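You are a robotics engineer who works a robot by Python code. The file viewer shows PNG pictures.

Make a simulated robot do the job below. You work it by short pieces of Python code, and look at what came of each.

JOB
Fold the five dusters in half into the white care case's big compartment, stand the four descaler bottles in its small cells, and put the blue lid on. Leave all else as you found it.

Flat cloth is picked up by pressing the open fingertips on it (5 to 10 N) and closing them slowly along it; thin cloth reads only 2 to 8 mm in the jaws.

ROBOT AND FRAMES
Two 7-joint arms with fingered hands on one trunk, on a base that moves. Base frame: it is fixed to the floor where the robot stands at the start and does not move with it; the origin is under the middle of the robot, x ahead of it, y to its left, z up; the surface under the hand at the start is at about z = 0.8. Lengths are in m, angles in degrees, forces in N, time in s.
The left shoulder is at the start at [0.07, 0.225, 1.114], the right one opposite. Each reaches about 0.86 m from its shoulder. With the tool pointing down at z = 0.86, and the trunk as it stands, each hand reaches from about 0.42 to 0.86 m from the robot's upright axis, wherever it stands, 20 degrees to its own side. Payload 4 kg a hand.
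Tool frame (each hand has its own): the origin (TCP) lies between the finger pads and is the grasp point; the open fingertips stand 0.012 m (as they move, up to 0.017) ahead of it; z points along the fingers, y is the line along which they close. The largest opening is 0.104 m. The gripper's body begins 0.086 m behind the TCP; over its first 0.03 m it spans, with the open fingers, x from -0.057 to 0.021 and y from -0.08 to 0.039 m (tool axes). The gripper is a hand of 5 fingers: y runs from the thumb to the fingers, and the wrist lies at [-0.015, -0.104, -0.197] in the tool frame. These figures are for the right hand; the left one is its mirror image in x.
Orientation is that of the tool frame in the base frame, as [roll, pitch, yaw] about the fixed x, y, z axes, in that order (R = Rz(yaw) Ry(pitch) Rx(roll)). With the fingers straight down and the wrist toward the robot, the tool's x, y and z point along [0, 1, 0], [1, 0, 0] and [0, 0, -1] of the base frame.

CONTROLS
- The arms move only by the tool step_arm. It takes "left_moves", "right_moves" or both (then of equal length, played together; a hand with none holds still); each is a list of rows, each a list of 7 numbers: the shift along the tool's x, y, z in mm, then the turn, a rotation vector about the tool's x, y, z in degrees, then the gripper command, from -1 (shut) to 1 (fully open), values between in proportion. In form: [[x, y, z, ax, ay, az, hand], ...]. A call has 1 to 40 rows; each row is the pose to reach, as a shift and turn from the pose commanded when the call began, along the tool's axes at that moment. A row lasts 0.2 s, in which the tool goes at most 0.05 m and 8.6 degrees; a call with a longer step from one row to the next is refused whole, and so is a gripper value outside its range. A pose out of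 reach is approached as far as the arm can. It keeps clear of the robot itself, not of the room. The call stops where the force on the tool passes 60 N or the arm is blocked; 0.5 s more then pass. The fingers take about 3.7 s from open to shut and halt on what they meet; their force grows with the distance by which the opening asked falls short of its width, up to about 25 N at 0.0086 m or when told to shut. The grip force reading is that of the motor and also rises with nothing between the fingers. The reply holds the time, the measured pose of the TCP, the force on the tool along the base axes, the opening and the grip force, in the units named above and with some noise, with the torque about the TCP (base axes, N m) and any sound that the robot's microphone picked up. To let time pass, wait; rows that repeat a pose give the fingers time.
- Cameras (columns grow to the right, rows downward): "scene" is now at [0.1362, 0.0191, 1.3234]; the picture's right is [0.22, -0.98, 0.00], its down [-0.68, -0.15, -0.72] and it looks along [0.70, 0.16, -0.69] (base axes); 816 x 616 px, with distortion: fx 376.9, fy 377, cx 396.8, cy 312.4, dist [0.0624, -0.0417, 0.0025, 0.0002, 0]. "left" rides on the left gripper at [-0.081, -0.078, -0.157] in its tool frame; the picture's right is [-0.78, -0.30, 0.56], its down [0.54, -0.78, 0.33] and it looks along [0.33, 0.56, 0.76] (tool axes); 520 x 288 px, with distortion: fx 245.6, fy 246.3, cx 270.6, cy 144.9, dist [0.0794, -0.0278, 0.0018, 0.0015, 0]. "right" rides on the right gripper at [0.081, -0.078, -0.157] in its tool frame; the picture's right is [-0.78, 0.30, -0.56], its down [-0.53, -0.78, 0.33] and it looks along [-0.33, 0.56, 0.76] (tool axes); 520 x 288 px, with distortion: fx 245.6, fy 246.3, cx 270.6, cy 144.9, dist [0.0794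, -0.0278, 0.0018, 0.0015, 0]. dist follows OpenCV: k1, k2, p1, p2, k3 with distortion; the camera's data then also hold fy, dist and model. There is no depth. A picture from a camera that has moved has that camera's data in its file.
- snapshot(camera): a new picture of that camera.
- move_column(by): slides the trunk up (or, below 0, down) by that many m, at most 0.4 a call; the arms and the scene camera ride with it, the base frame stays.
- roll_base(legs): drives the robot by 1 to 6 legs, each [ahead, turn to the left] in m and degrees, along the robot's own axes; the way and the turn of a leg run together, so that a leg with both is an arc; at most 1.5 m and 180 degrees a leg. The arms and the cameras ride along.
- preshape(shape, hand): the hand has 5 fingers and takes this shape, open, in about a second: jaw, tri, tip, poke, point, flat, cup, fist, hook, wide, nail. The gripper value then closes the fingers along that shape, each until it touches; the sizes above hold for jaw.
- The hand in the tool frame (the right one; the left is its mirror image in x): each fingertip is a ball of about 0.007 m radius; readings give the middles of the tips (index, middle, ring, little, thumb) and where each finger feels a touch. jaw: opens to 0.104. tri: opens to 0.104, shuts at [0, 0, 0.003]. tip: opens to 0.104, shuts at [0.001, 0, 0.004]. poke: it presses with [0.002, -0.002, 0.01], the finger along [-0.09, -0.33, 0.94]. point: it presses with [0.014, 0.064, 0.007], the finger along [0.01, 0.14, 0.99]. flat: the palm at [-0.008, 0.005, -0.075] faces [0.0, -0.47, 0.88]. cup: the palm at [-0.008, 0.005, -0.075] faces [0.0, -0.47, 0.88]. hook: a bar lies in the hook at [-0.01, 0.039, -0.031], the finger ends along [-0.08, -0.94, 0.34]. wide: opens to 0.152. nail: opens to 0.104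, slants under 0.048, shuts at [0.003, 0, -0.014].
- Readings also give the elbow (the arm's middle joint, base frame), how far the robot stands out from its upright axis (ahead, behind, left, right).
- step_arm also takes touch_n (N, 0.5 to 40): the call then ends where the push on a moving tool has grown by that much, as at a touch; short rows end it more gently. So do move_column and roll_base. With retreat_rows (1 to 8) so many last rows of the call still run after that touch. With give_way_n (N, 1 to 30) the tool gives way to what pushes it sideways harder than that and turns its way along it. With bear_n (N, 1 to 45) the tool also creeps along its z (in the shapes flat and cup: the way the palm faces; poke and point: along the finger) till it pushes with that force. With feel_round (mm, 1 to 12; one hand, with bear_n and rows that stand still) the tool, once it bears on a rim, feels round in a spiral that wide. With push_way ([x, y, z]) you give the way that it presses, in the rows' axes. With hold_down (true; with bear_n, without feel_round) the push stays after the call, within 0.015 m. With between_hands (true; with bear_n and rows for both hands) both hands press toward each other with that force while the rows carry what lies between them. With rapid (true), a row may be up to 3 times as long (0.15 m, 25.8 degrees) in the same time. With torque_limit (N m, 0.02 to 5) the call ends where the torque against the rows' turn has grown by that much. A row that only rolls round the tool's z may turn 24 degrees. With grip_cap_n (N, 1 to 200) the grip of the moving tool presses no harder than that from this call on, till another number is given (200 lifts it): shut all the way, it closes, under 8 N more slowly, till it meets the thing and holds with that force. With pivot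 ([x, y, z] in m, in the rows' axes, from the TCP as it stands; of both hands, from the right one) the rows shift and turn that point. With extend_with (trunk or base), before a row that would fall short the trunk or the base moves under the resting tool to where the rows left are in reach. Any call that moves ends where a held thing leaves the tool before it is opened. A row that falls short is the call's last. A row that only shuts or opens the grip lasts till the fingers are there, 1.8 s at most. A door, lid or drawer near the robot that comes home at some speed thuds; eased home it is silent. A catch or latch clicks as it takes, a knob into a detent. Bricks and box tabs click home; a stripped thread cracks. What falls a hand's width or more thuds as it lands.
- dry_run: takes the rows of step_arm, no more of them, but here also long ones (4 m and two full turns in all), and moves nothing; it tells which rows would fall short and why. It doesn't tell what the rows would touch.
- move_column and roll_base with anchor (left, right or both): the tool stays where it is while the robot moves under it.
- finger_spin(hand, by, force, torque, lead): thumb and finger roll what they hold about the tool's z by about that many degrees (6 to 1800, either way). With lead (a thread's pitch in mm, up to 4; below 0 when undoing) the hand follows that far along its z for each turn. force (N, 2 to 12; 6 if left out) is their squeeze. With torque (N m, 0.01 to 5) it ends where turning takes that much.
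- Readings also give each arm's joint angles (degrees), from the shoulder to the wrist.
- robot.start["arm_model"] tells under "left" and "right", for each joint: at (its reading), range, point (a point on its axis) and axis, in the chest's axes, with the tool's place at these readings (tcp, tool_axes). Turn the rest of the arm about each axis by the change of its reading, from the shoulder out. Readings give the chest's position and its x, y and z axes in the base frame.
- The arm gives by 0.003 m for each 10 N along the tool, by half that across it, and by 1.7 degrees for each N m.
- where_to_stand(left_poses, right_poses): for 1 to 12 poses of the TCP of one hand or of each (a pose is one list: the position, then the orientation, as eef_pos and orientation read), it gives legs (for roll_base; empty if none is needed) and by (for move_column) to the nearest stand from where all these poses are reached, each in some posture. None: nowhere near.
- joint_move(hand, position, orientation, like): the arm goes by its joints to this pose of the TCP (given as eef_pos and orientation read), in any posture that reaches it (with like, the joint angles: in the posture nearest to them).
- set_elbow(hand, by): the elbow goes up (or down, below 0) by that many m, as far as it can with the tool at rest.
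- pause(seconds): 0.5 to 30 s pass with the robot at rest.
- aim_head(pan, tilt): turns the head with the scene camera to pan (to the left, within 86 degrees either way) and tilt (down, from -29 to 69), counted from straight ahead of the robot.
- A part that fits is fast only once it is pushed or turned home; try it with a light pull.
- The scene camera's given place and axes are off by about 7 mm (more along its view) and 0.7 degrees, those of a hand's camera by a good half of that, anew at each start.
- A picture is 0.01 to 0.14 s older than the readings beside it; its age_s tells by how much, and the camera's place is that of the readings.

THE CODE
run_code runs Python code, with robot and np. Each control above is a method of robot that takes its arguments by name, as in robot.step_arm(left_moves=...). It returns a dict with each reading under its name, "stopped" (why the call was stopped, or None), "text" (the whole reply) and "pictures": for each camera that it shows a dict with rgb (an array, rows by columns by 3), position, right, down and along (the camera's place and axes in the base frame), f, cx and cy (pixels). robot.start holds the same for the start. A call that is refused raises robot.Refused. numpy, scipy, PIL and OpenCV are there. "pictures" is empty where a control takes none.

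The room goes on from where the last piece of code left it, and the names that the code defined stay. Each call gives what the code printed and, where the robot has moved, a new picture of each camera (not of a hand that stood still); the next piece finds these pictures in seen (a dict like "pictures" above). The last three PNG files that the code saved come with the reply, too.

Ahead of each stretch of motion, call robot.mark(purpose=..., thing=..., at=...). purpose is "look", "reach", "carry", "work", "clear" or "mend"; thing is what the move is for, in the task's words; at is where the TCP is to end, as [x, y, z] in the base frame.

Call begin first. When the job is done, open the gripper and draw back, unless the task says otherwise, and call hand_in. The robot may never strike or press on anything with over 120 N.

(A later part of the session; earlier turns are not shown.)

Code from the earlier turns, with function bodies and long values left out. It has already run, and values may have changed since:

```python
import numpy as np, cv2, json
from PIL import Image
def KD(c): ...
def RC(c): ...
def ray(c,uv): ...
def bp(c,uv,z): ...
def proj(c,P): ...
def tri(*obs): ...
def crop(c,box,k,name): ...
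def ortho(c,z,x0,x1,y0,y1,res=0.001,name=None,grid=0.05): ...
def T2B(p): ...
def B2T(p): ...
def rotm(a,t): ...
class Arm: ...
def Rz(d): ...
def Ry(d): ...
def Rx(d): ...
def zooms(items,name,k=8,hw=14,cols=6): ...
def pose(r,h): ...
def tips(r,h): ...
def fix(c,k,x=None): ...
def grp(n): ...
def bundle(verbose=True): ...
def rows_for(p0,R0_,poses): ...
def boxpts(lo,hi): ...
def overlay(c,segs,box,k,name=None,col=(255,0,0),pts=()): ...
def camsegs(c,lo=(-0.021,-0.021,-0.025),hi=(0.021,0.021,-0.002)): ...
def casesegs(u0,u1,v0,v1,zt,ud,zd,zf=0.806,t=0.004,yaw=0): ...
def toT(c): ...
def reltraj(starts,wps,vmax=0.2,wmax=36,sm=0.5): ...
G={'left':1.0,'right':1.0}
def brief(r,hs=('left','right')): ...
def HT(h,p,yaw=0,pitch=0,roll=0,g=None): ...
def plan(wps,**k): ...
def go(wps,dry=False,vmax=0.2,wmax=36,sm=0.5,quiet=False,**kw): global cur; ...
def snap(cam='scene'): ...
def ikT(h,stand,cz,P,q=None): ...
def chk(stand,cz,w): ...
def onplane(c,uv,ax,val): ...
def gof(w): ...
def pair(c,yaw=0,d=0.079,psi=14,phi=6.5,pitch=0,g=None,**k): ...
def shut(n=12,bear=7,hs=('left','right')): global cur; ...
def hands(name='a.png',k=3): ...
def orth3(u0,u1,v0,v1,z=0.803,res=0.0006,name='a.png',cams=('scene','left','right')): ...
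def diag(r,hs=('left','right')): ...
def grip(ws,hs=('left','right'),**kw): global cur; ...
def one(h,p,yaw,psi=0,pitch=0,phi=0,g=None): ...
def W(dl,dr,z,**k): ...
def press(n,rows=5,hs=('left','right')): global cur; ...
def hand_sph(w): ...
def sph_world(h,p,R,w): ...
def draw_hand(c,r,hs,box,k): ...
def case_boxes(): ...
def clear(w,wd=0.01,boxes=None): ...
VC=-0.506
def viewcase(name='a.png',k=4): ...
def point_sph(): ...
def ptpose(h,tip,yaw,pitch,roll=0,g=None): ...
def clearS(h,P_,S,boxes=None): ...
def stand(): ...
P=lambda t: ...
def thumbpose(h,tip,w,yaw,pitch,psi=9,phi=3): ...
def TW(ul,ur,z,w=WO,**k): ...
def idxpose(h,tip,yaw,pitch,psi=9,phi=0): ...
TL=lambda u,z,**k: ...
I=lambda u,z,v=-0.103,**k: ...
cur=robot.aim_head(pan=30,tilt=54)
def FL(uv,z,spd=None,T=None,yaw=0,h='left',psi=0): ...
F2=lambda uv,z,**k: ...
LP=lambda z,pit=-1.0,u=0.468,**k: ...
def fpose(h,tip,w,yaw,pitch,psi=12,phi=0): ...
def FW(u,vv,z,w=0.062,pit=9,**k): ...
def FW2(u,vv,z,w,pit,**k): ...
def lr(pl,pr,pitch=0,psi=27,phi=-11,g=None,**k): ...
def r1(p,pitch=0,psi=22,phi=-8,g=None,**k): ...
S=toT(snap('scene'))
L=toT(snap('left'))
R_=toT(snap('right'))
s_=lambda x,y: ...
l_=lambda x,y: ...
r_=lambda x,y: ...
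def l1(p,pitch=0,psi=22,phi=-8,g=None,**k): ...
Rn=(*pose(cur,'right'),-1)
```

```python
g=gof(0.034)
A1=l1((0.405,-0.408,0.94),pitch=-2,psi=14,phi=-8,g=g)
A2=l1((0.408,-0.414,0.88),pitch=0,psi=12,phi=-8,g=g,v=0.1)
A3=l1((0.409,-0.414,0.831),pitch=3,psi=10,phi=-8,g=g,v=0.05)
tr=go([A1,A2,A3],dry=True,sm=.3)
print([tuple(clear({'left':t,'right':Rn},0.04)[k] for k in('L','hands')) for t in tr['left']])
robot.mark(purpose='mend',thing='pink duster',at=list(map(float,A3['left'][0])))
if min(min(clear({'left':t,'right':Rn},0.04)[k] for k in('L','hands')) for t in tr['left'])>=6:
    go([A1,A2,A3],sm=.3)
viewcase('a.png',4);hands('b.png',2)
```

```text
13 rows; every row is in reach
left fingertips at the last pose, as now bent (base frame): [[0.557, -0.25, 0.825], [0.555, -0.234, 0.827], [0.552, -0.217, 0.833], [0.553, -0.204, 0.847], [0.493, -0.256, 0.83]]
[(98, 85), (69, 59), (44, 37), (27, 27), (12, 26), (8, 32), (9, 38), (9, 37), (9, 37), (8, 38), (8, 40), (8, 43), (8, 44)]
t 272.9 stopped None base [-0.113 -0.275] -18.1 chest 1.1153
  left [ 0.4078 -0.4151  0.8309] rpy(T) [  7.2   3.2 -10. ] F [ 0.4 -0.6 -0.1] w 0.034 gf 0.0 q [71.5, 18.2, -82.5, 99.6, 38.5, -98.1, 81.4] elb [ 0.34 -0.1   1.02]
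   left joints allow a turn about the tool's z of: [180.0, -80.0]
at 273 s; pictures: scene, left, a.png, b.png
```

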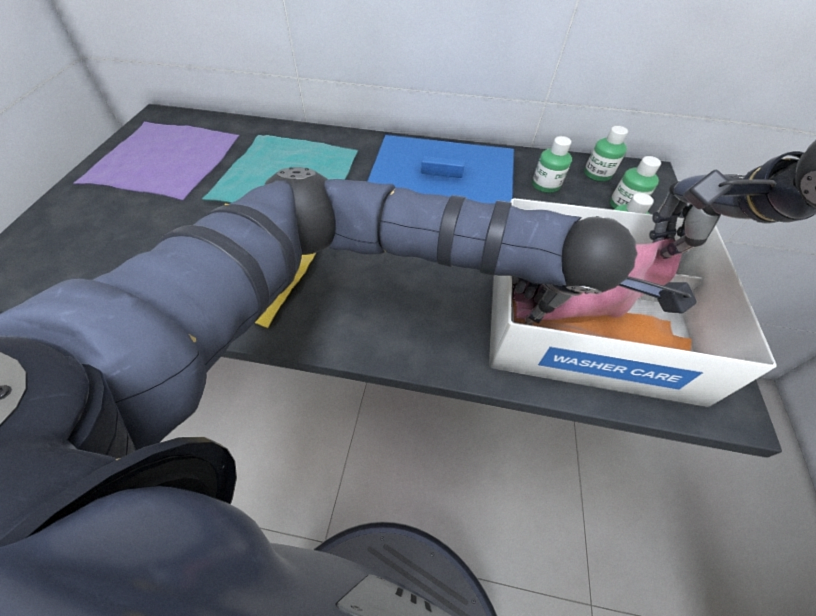

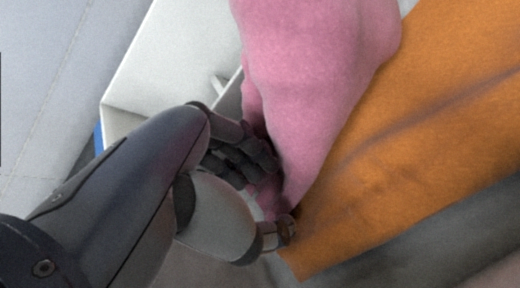

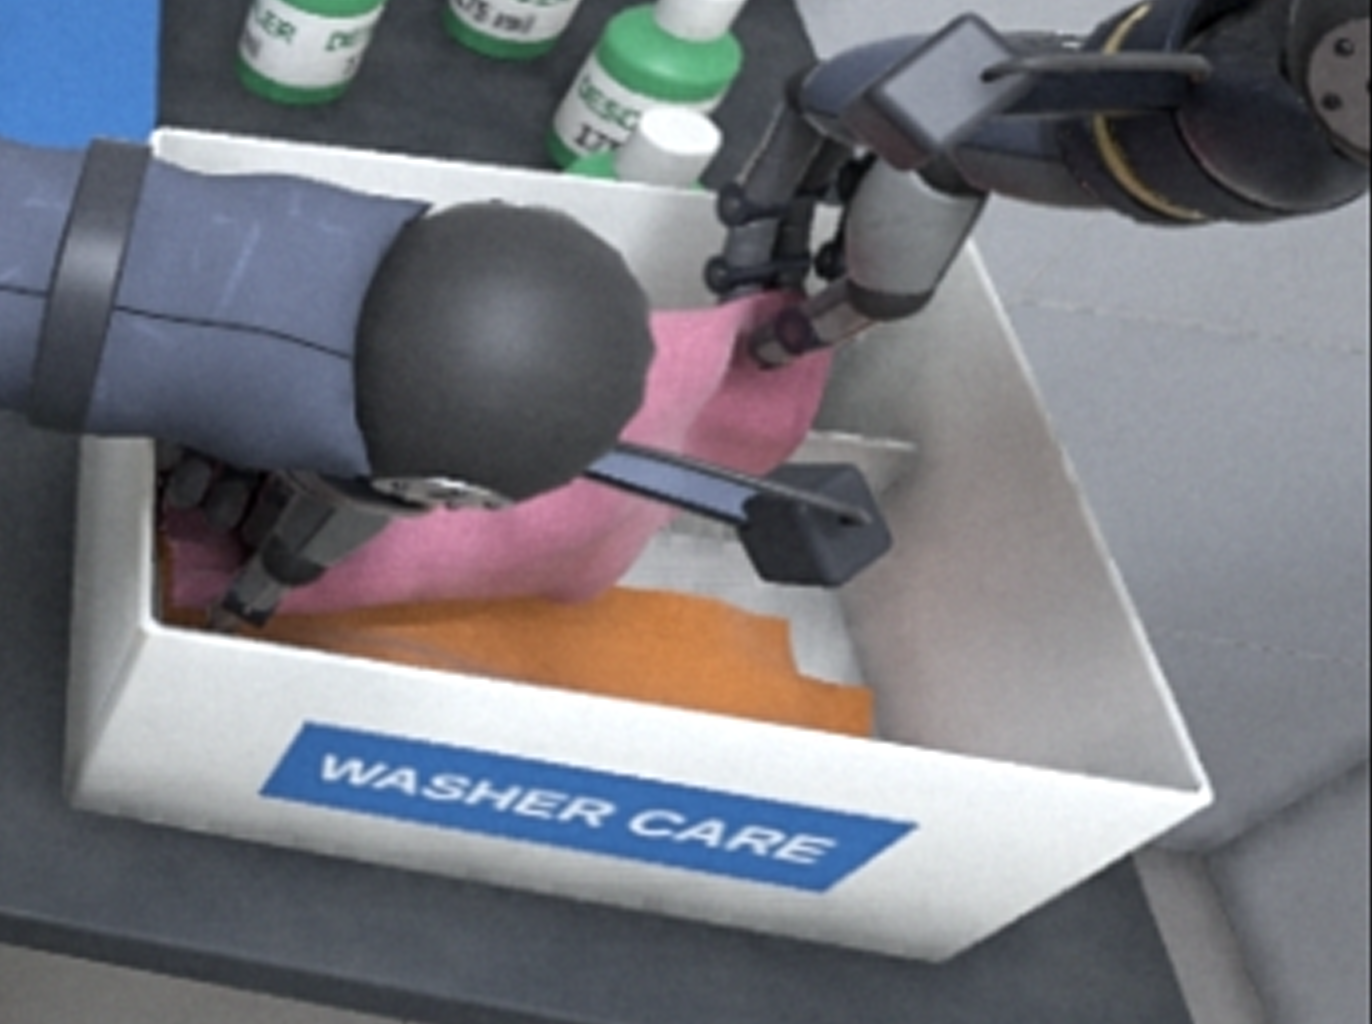

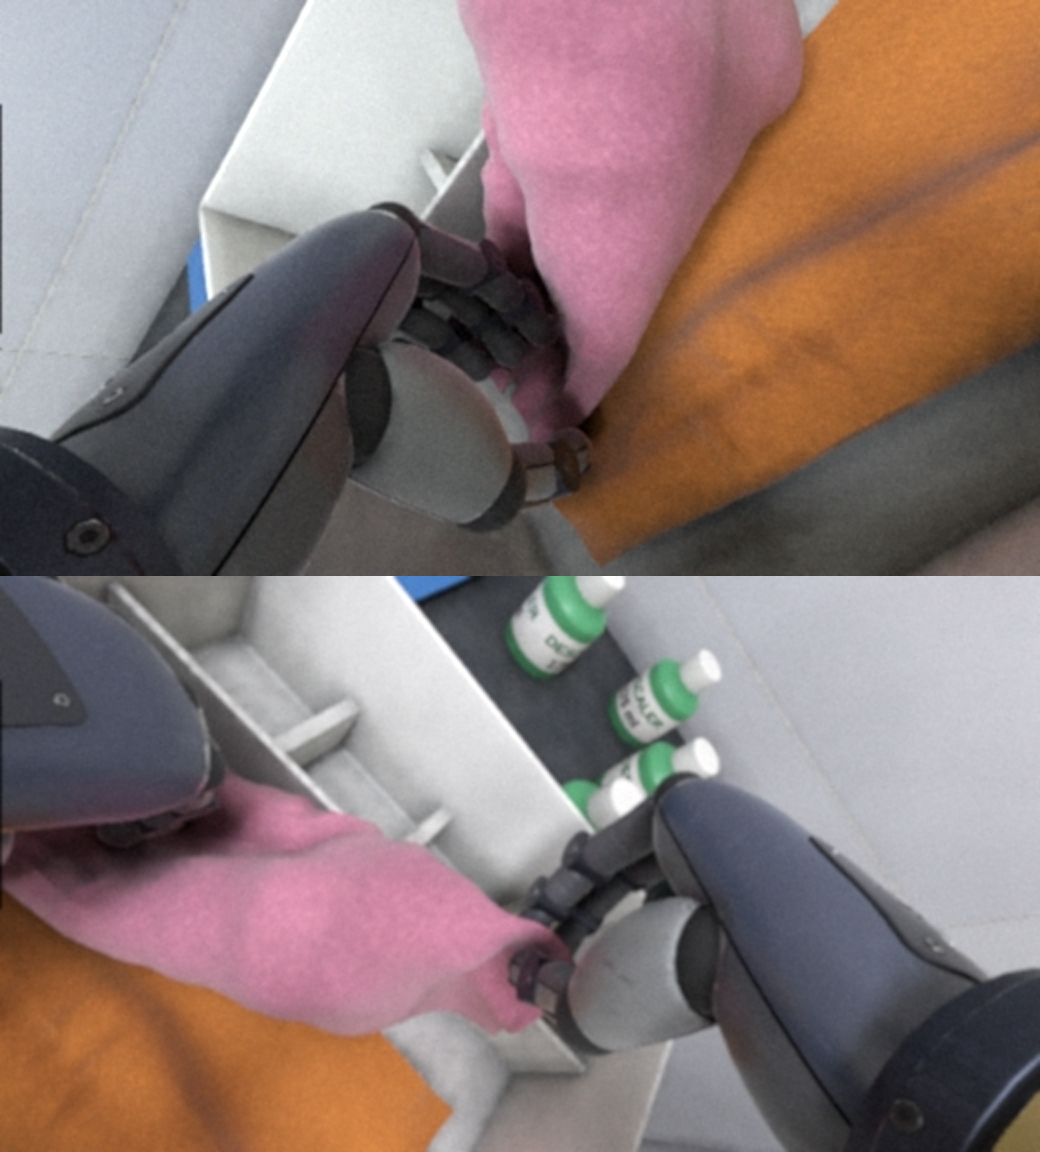

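```python
rows=[[0,0,z,0,0,0,float(max(-1,gof(w)))] for z,w in zip([2,4,4,4,4],[0.03,0.02,0.01,0,0])]
cur=robot.step_arm(left_moves=rows,grip_cap_n=12);G['left']=-1
diag(cur,('left',));brief(cur)
viewcase('a.png',4);hands('b.png',2)
```

```text
left z 0.8279 w 0.0072 gf 11.4 Ftool [-0.8 -0.1 -1.4] Mtool [-0.07 -0.21 -0.04] tip z [0.8233 0.8258 0.8303 0.8452 0.8274] y [ 0.0079  0.0083  0.0039  0.0057 -0.0074] None
t 275.0 stopped None base [-0.113 -0.275] -18.1 chest 1.1153
  left [ 0.4081 -0.4143  0.8279] rpy(T) [  7.2   3.1 -10. ] F [-0.2 -1.   1.3] w 0.0072 gf 11.4 q [71.2, 18.4, -82.7, 99.6, 38.1, -97.7, 81.4] elb [ 0.34 -0.1   1.01]
  right [ 0.4716 -0.5647  0.9255] rpy(T) [-5.2 -0.2 14.9] F [-1.2  0.  -1.2] w 0.008 gf 12.2 q [88.0, 32.4, -85.7, 86.5, 69.0, -60.3, 23.9] elb [ 0.11 -0.75  1.11]
   left joints allow a turn about the tool's z of: [180.0, -90.0]
at 275 s; pictures: scene, left, a.png, b.png
```

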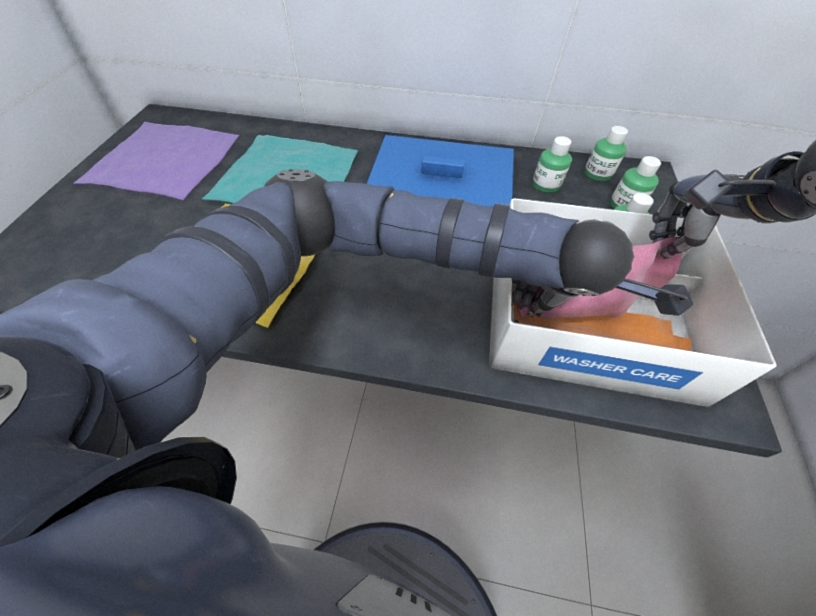

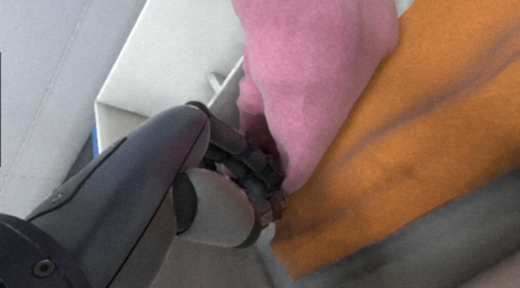

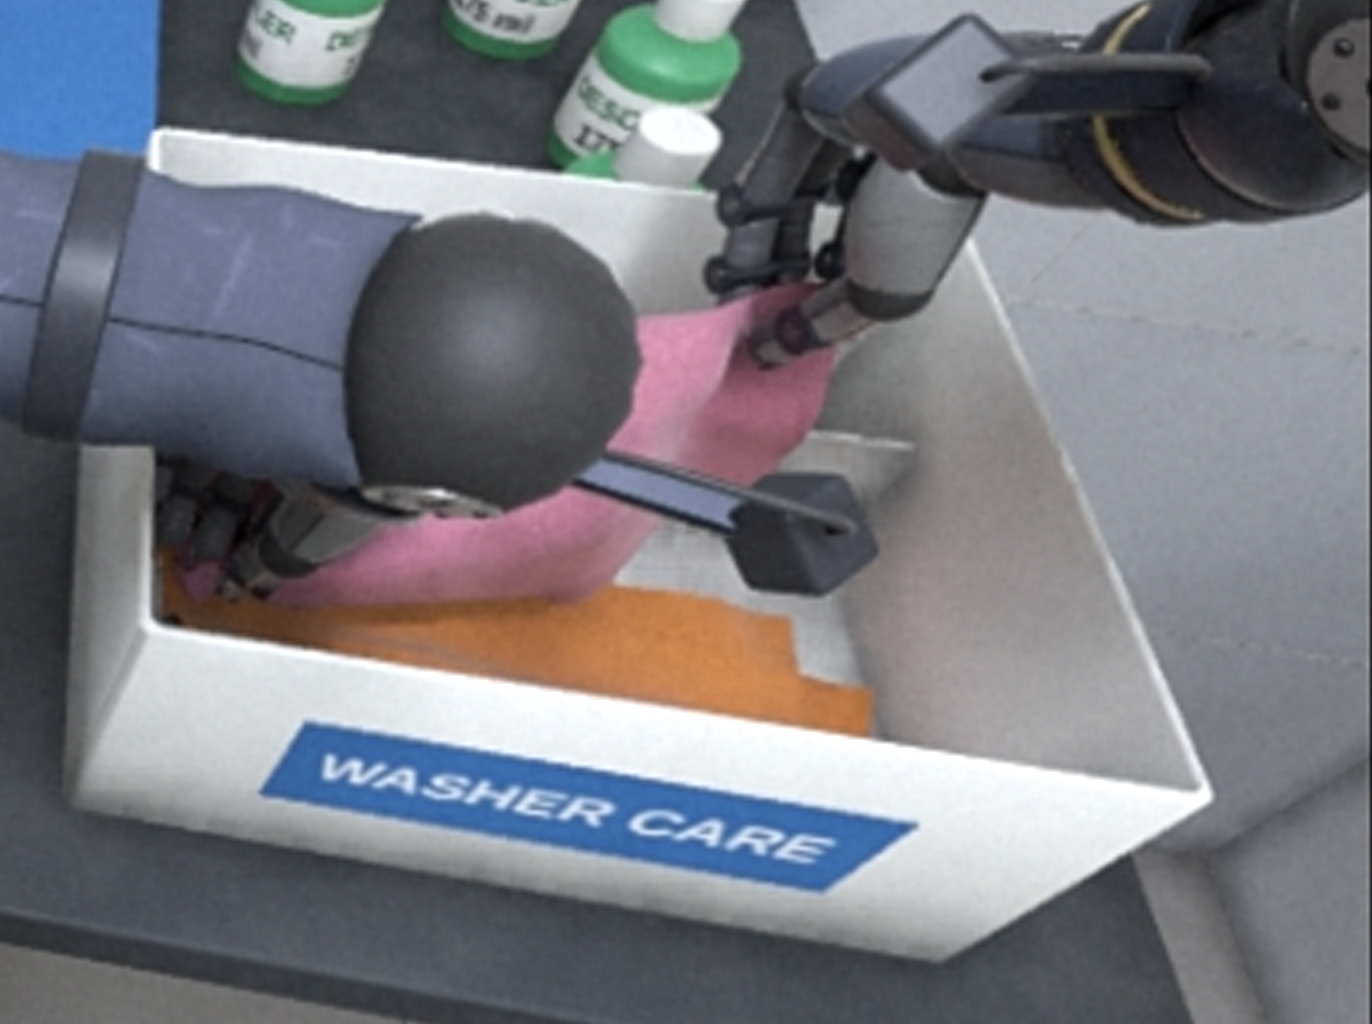

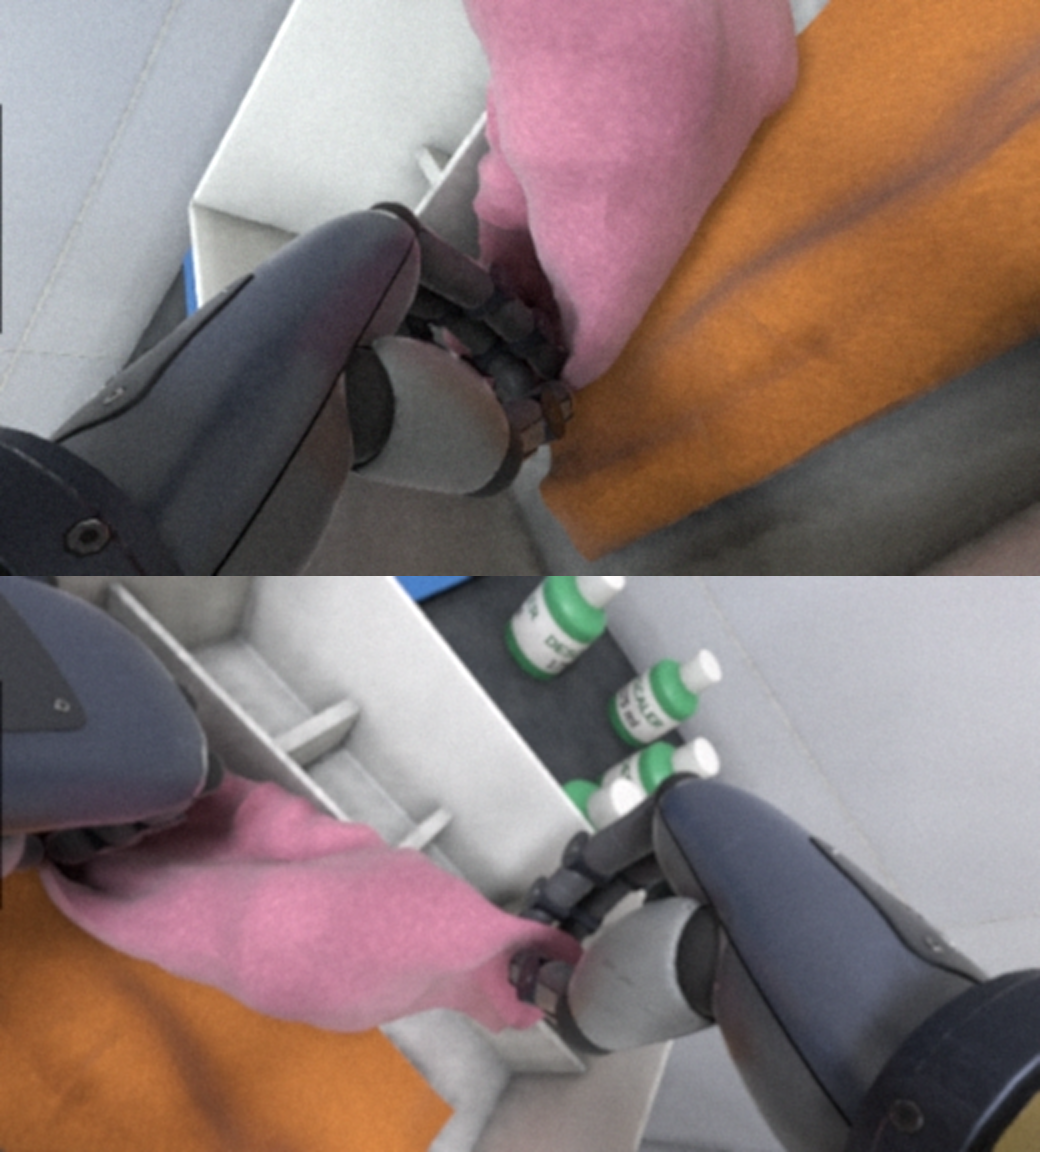

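```python
vl,vr=-0.413,-0.594
U1=dict(left=one('left',(0.418,vl,0.875),0,psi=20,phi=-9,pitch=0),right=one('right',(0.458,-0.580,0.932),0,psi=22,phi=-7),v=0.05)
U2=lr((0.44,vl,0.93),(0.452,vr+0.003,0.95),psi=26,phi=-9,v=0.06)
U3=lr((0.452,vl,0.965),(0.452,vr,0.965),psi=26,phi=-9,v=0.06)
tr=go([U1,U2,U3],dry=True,sm=.3)
print([tuple(clear({h:tr[h][i] for h in tr})[k] for k in('L','R','hands')) for i in range(len(tr['left']))])
go([U1,U2,U3],sm=.3)
viewcase('a.png',4);hands('b.png',2)
```

```text
15 rows; every row is in reach
left fingertips at the last pose, as now bent (base frame): [[0.573, -0.24, 0.961], [0.575, -0.223, 0.963], [0.573, -0.206, 0.968], [0.576, -0.194, 0.983], [0.559, -0.234, 0.963]]
right fingertips at the last pose, as now bent (base frame): [[0.63, -0.393, 0.961], [0.641, -0.404, 0.963], [0.651, -0.419, 0.969], [0.662, -0.427, 0.983], [0.622, -0.408, 0.964]]
[(6, 43, 45), (6, 42, 45), (7, 41, 47), (7, 40, 43), (8, 39, 39), (9, 38, 36), (9, 39, 32), (10, 41, 26), (11, 43, 22), (18, 45, 21), (26, 47, 21), (35, 50, 19), (42, 52, 17), (50, 55, 17), (53, 56, 17)]
t 278.5 stopped None base [-0.113 -0.275] -18.1 chest 1.1161
  left [ 0.4516 -0.4133  0.9648] rpy(T) [  9.2   0.1 -26.2] F [-0.8  0.7 -1.7] w 0.0068 gf 12.1 q [84.9, 22.4, -75.7, 99.1, 50.0, -94.1, 59.0] elb [ 0.35 -0.08  1.09]
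  right [ 0.4525 -0.5938  0.9645] rpy(T) [-8.6  0.2 25.8] F [-0.4 -1.2 -2.5] w 0.008 gf 12.3 q [90.5, 37.8, -82.6, 88.5, 77.8, -62.0, 6.1] elb [ 0.08 -0.77  1.12]
   left joints allow a turn about the tool's z of: [140.0, -120.0] | right joints allow a turn about the tool's z of: [170.0, -90.0]
at 278 s; pictures: scene, right, left, a.png, b.png
```

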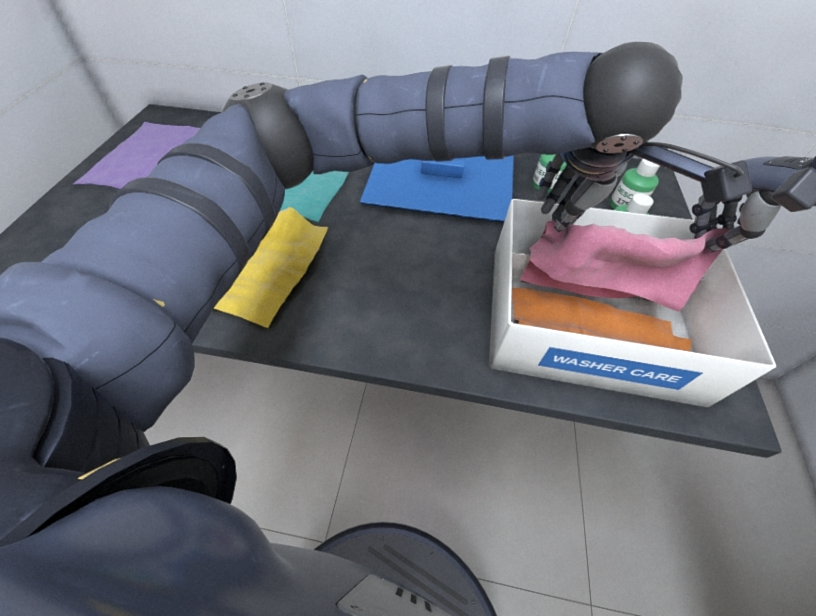

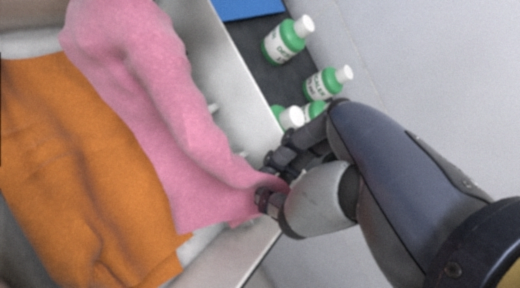

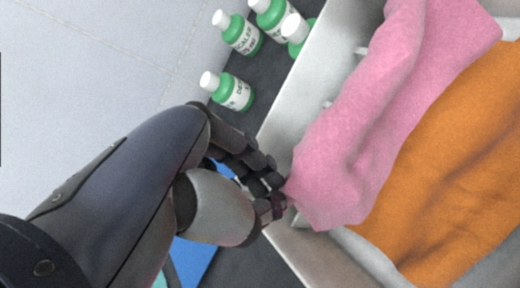

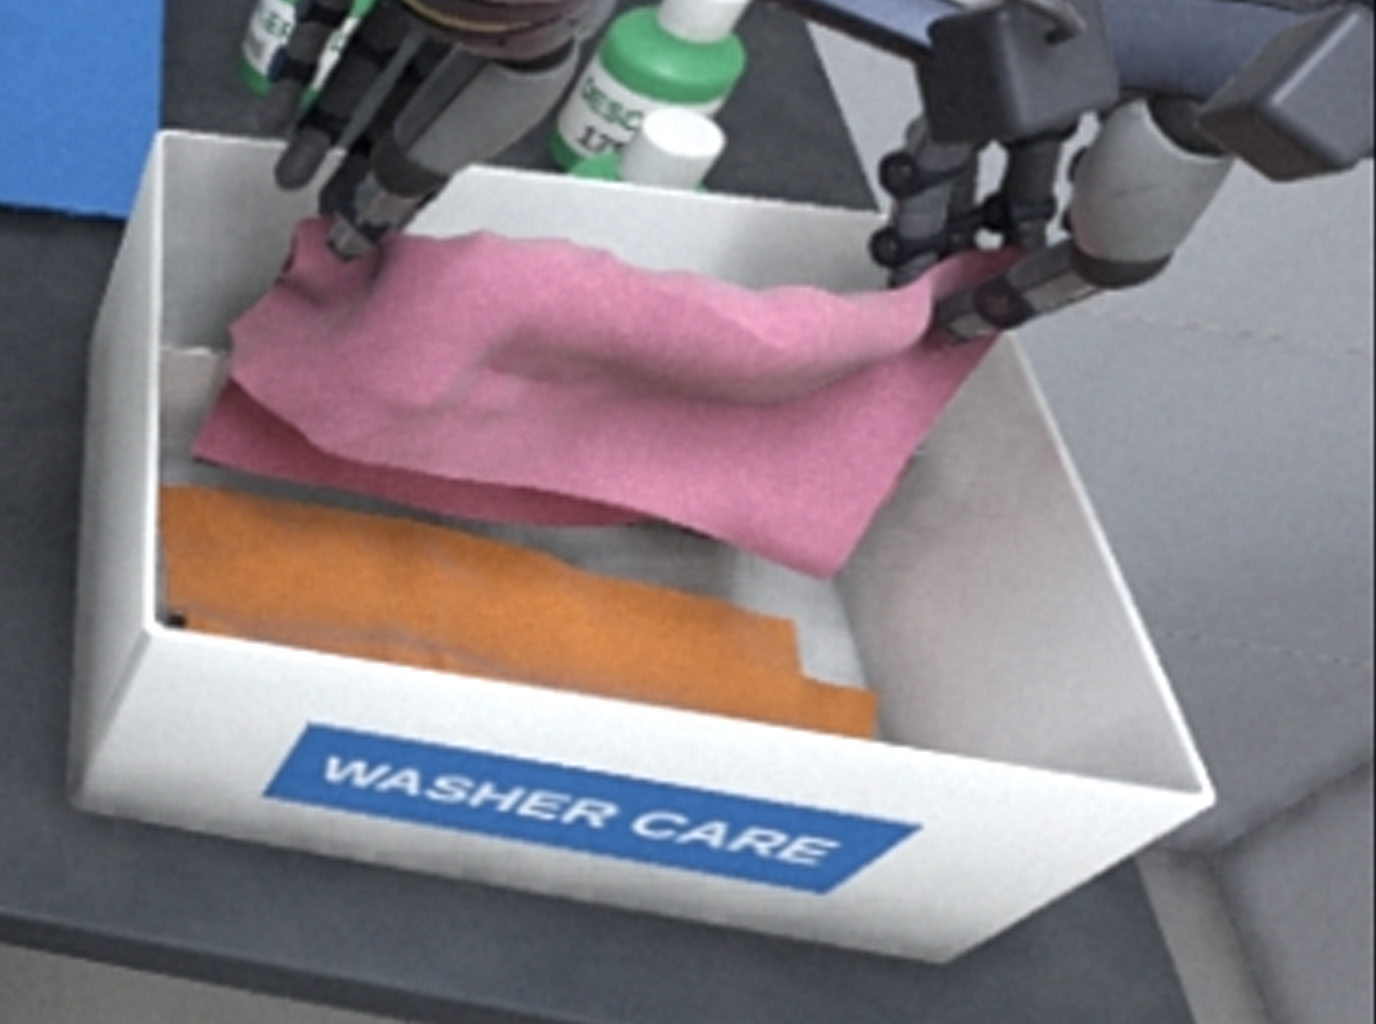

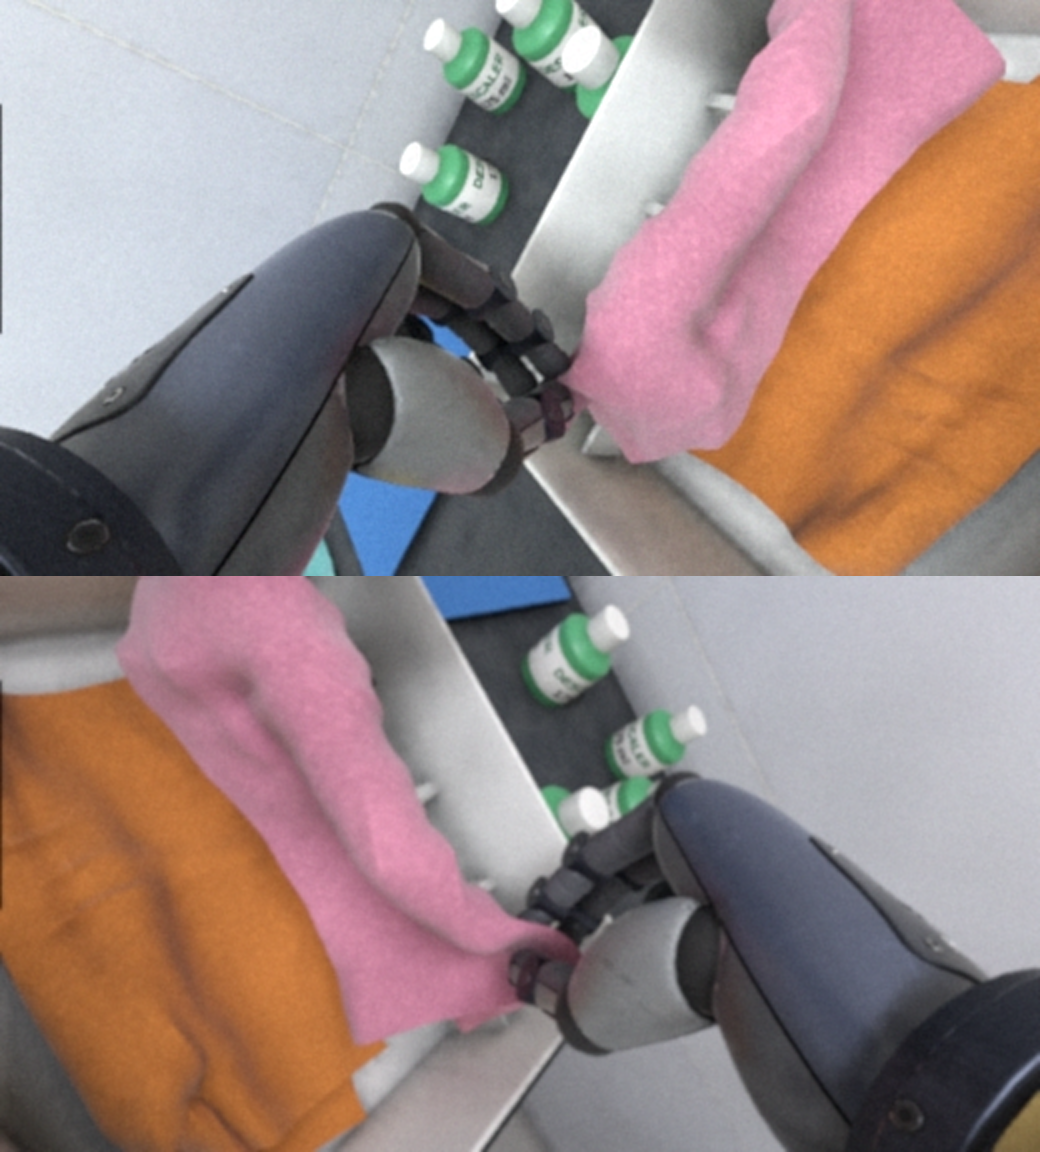

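```python
S=toT(snap('scene'));L=toT(snap('left'));R_=toT(snap('right'))
Image.fromarray(overlay(S,[],(510,210,730,320),7)).save('a.png')
Image.fromarray(overlay(L,[],(270,0,520,250),5)).save('b.png')
Image.fromarray(overlay(R_,[],(40,0,300,250),5)).save('c.png')
```

```text
at 278 s; pictures: a.png, b.png, c.png
```

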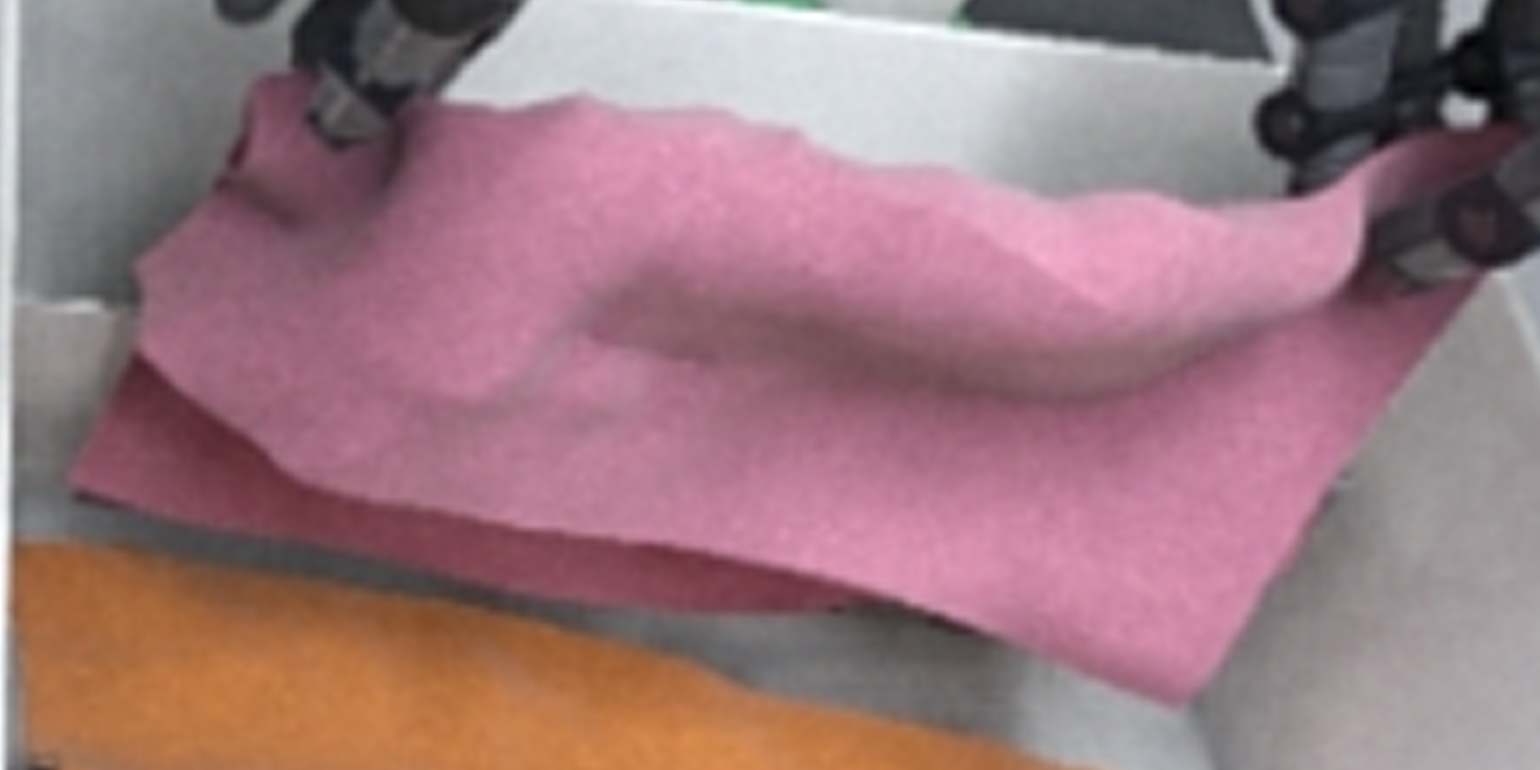

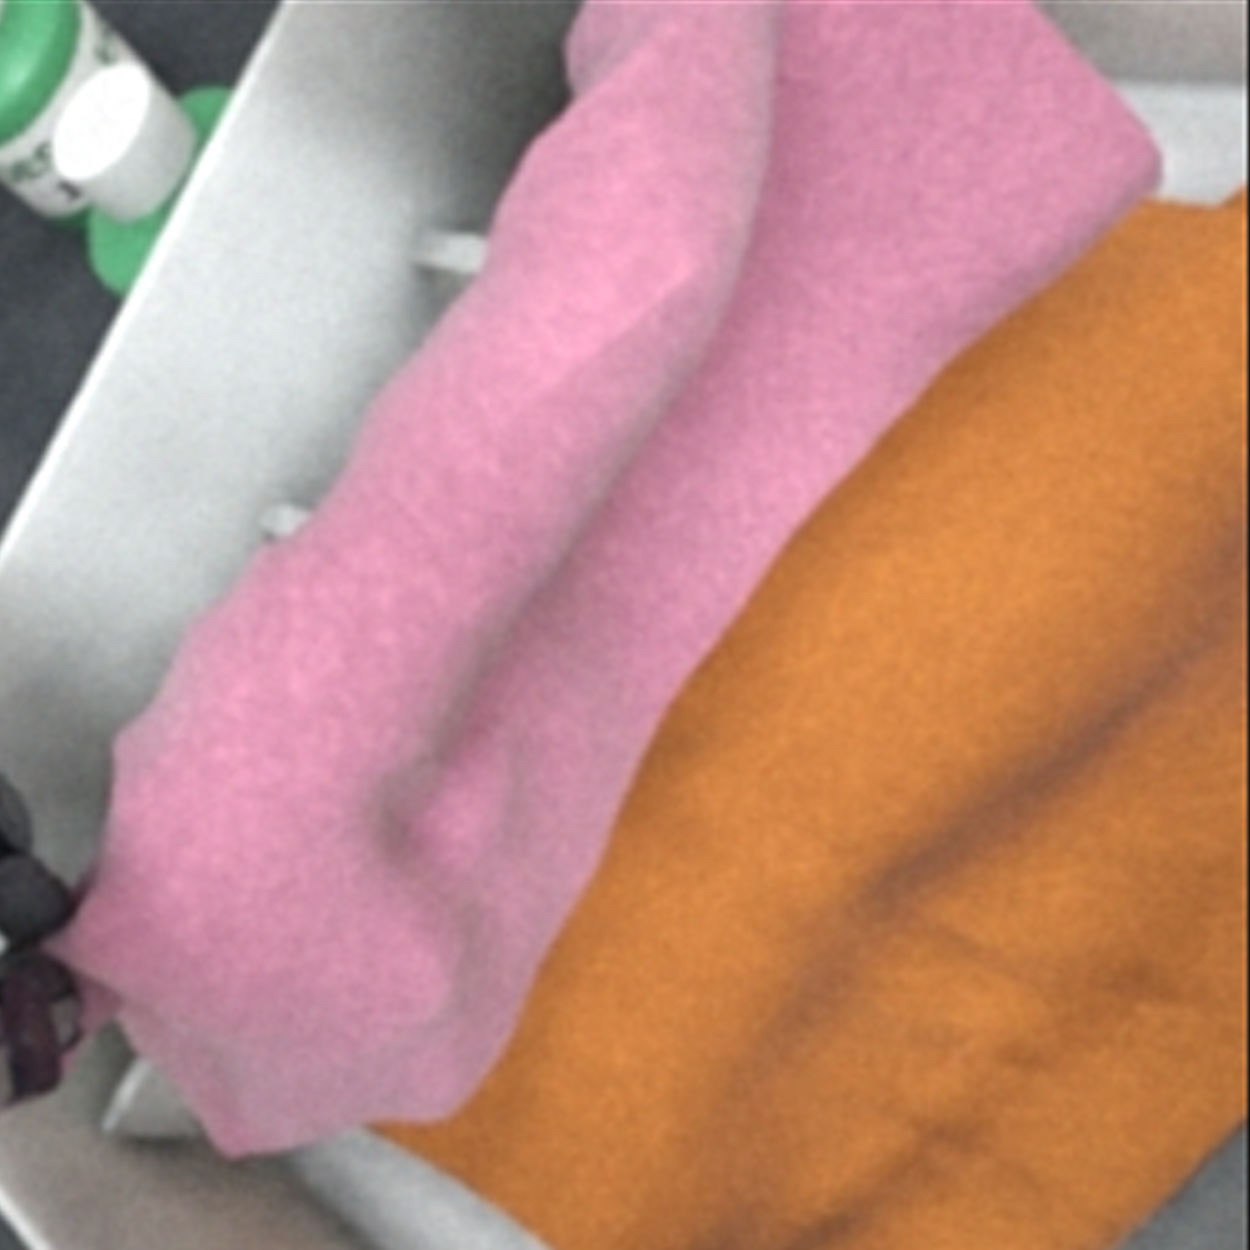

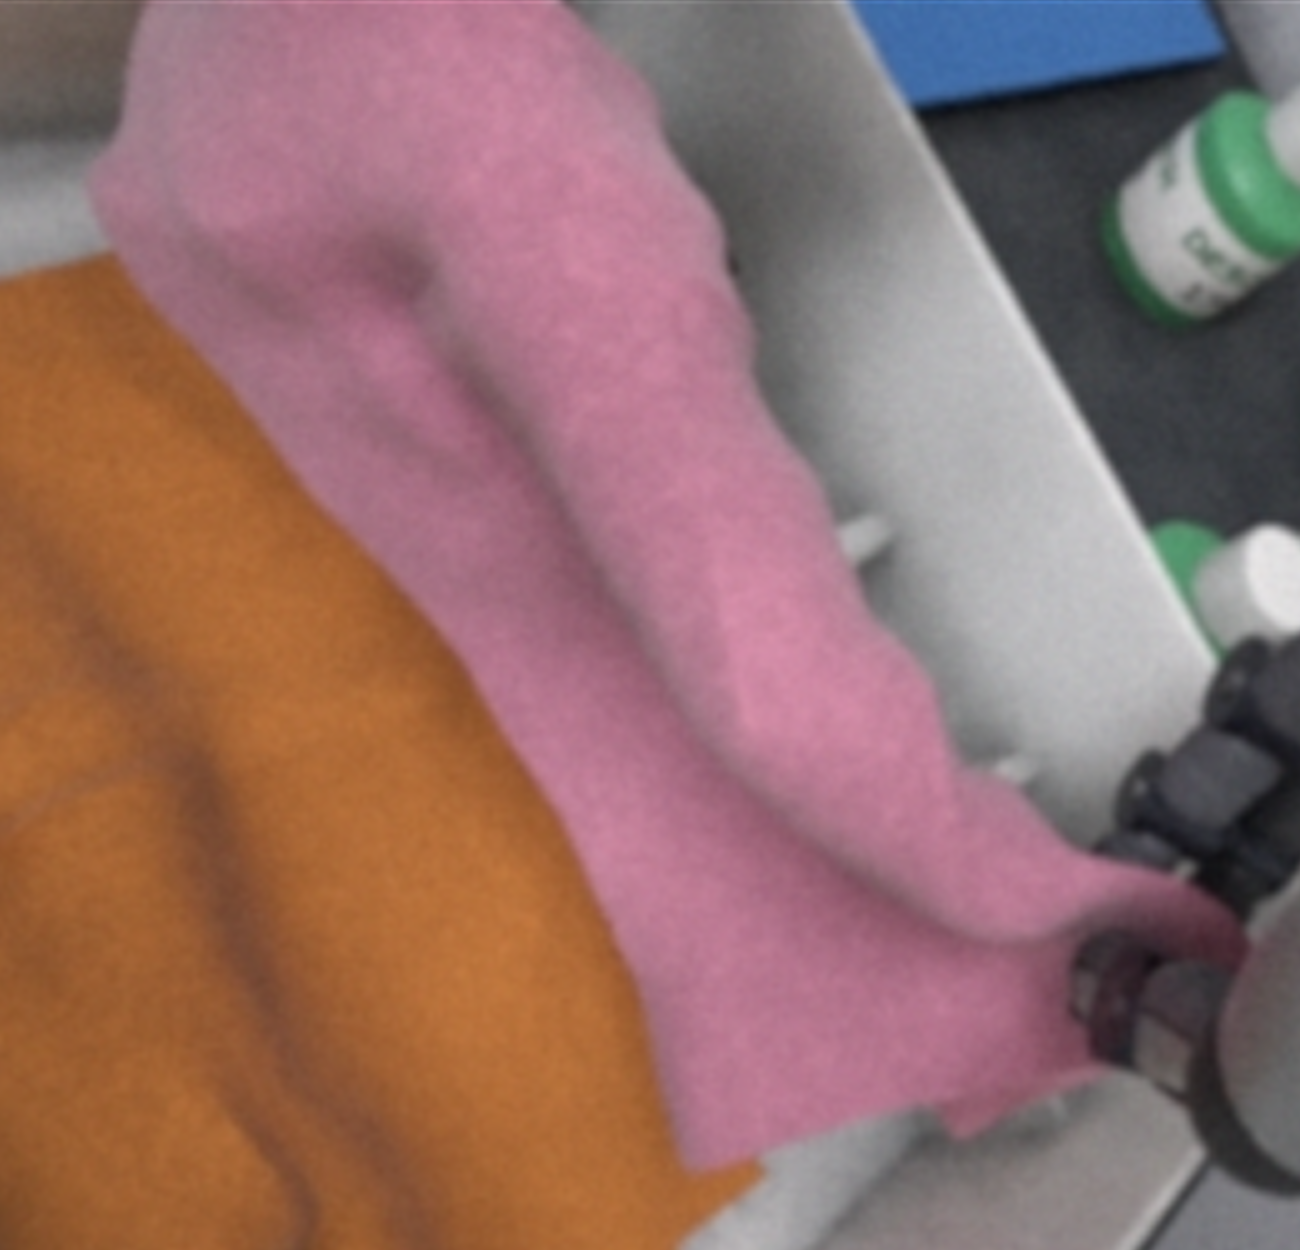

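```python
s_=lambda x,y:(S,(510+x/7,210+y/7));l_=lambda x,y:(L,(270+x/5,y/5));r_=lambda x,y:(R_,(40+x/5,y/5))
print('near R',tri(s_(1190,705),l_(1162,170),r_(692,1172)))
print('near L a',tri(s_(135,268),l_(232,1158)),'b',tri(s_(138,352),l_(232,1158)))
print('near L c',tri(s_(300,482),l_(450,1118),r_(88,185)))
print('near L d',tri(s_(138,352),r_(88,185)),tri(s_(138,352),l_(350,1130)))
print('far L',[np.round(onplane(S,[s_(70,492)[1]],0,u)[0],3).tolist() for u in(0.45,0.46,0.47,0.478)])
print('far mid',[np.round(onplane(S,[s_(720,612)[1]],0,u)[0],3).tolist() for u in(0.45,0.46,0.47,0.478)])
print('far R',[np.round(onplane(R_,[r_(960,1138)[1]],0,u)[0],3).tolist() for u in(0.45,0.46,0.47,0.478)])
print('ridge pt',tri(s_(1110,305),l_(700,265),r_(745,725)))
print('dimple',tri(s_(585,330),l_(385,815),r_(410,270)))
```

```text
near R (array([ 0.4097, -0.6   ,  0.8722]), [0.0009, 0.0002, 0.0008])
near L a (array([ 0.4371, -0.3877,  0.9136]), [0.0077, 0.0077]) b (array([ 0.4361, -0.3888,  0.9008]), [0.0004, 0.0004])
near L c (array([ 0.4102, -0.4209,  0.8973]), [0.0012, 0.0014, 0.0013])
near L d (array([ 0.4304, -0.4004,  0.8855]), [0.0177, 0.0177]) (array([ 0.433 , -0.3967,  0.8923]), [0.0105, 0.0105])
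far L [[0.45, -0.391, 0.841], [0.46, -0.394, 0.83], [0.47, -0.397, 0.819], [0.478, -0.399, 0.811]]
far mid [[0.45, -0.534, 0.834], [0.46, -0.541, 0.823], [0.47, -0.547, 0.812], [0.478, -0.551, 0.803]]
far R [[0.45, -0.626, 0.887], [0.46, -0.634, 0.868], [0.47, -0.642, 0.848], [0.478, -0.649, 0.832]]
ridge pt (array([ 0.4134, -0.5338,  0.9674]), [0.0011, 0.0001, 0.0009])
dimple (array([ 0.4242, -0.46  ,  0.9375]), [0.0029, 0.0017, 0.0015])
at 278 s; pictures: none, as the robot has not moved
```

```python
vl,vr=-0.411,-0.600
k=dict(psi=26,phi=-10)
M1=lr((0.40,vl,0.972),(0.40,vr,0.968),pitch=4,v=0.08,**k)
M2=lr((0.336,vl,0.970),(0.334,vr,0.960),pitch=10,v=0.06,**k)
M3=lr((0.342,vl,0.943),(0.334,vr,0.932),pitch=12,v=0.05,**k)
M4=lr((0.385,vl,0.902),(0.346,vr,0.905),pitch=14,v=0.05,**k)
M5=lr((0.350,vl,0.885),(0.358,vr,0.890),pitch=15,v=0.05,**k)
M6=lr((0.376,vl,0.858),(0.390,vr,0.866),pitch=15,v=0.05,**k)
M7=lr((0.398,vl,0.842),(0.416,vr,0.848),pitch=15,v=0.05,**k)
for w in (M1,M2,M3,M4,M5,M6,M7): print(clear(w))
print(clear(M7,0.035))
go([M1,M2,M3,M4,M5,M6,M7],dry=True,sm=.3);
```

```text
{'near': 80, 'far': 121, 'R': 54, 'L': 57, 'div': 109, 'floor': 150, 'hands': 20}
{'near': 35, 'far': 167, 'R': 46, 'L': 53, 'div': 140, 'floor': 141, 'hands': 22}
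{'near': 9, 'far': 150, 'R': 23, 'L': 31, 'div': 120, 'floor': 113, 'hands': 23}
{'near': 3, 'far': 95, 'R': 11, 'L': 10, 'div': 60, 'floor': 83, 'hands': 35}
{'near': 4, 'far': 120, 'R': 11, 'L': 10, 'div': 72, 'floor': 66, 'hands': 21}
{'near': 28, 'far': 88, 'R': 11, 'L': 10, 'div': 32, 'floor': 39, 'hands': 24}
{'near': 50, 'far': 62, 'R': 11, 'L': 10, 'div': 1, 'floor': 23, 'hands': 25}
{'near': 45, 'far': 58, 'R': 16, 'L': 15, 'div': -5, 'floor': 20, 'hands': 25}
31 rows; every row is in reach
left fingertips at the last pose, as now bent (base frame): [[0.521, -0.257, 0.837], [0.522, -0.241, 0.838], [0.522, -0.223, 0.842], [0.529, -0.209, 0.854], [0.508, -0.25, 0.842]]
right fingertips at the last pose, as now bent (base frame): [[0.597, -0.412, 0.843], [0.609, -0.423, 0.844], [0.62, -0.437, 0.849], [0.634, -0.444, 0.861], [0.591, -0.427, 0.849]]
at 278 s; pictures: scene
```

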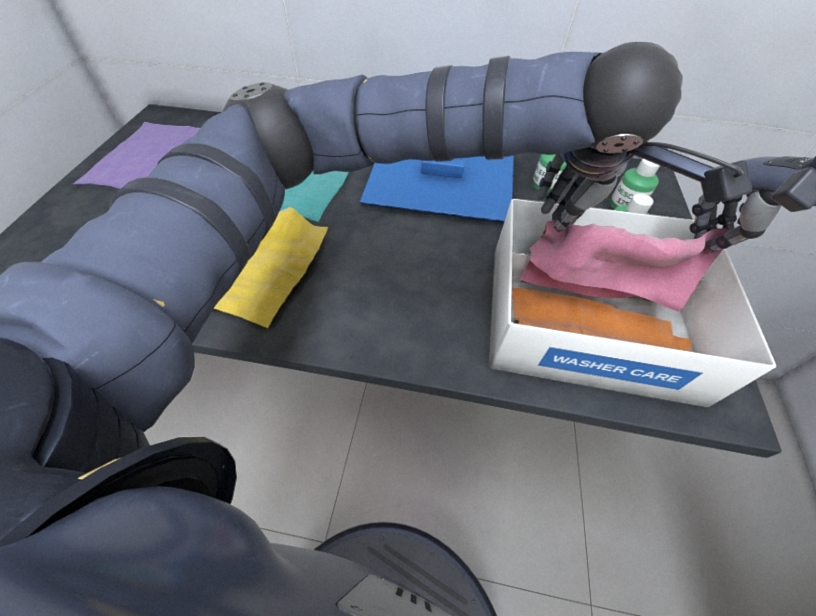

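```python
robot.mark(purpose='work',thing='pink duster',at=list(map(float,T2B((0.41,VC,0.845)))))
M2=lr((0.338,vl,0.970),(0.336,vr,0.962),pitch=12,v=0.06,**k)
go([M1,M2],sm=.3)
viewcase('a.png',4);hands('b.png',2)
```

```text
t 281.2 stopped None base [-0.113 -0.275] -18.1 chest 1.1158
  left [ 0.3388 -0.4116  0.9696] rpy(T) [  4.3  10.6 -26.7] F [0.9 0.4 0.4] w 0.0068 gf 11.9 q [89.9, 21.2, -77.6, 110.3, 67.1, -99.8, 74.1] elb [ 0.35 -0.09  1.12]
  right [ 0.3356 -0.6002  0.9619] rpy(T) [-5.  10.9 26.7] F [ 1.3 -0.3  0.3] w 0.008 gf 12.1 q [93.6, 49.0, -83.9, 106.5, 84.7, -73.3, 11.9] elb [ 0.03 -0.81  1.13]
   left joints allow a turn about the tool's z of: [180.0, -130.0] | right joints allow a turn about the tool's z of: [180.0, -160.0]
at 281 s; pictures: scene, right, left, a.png, b.png
```

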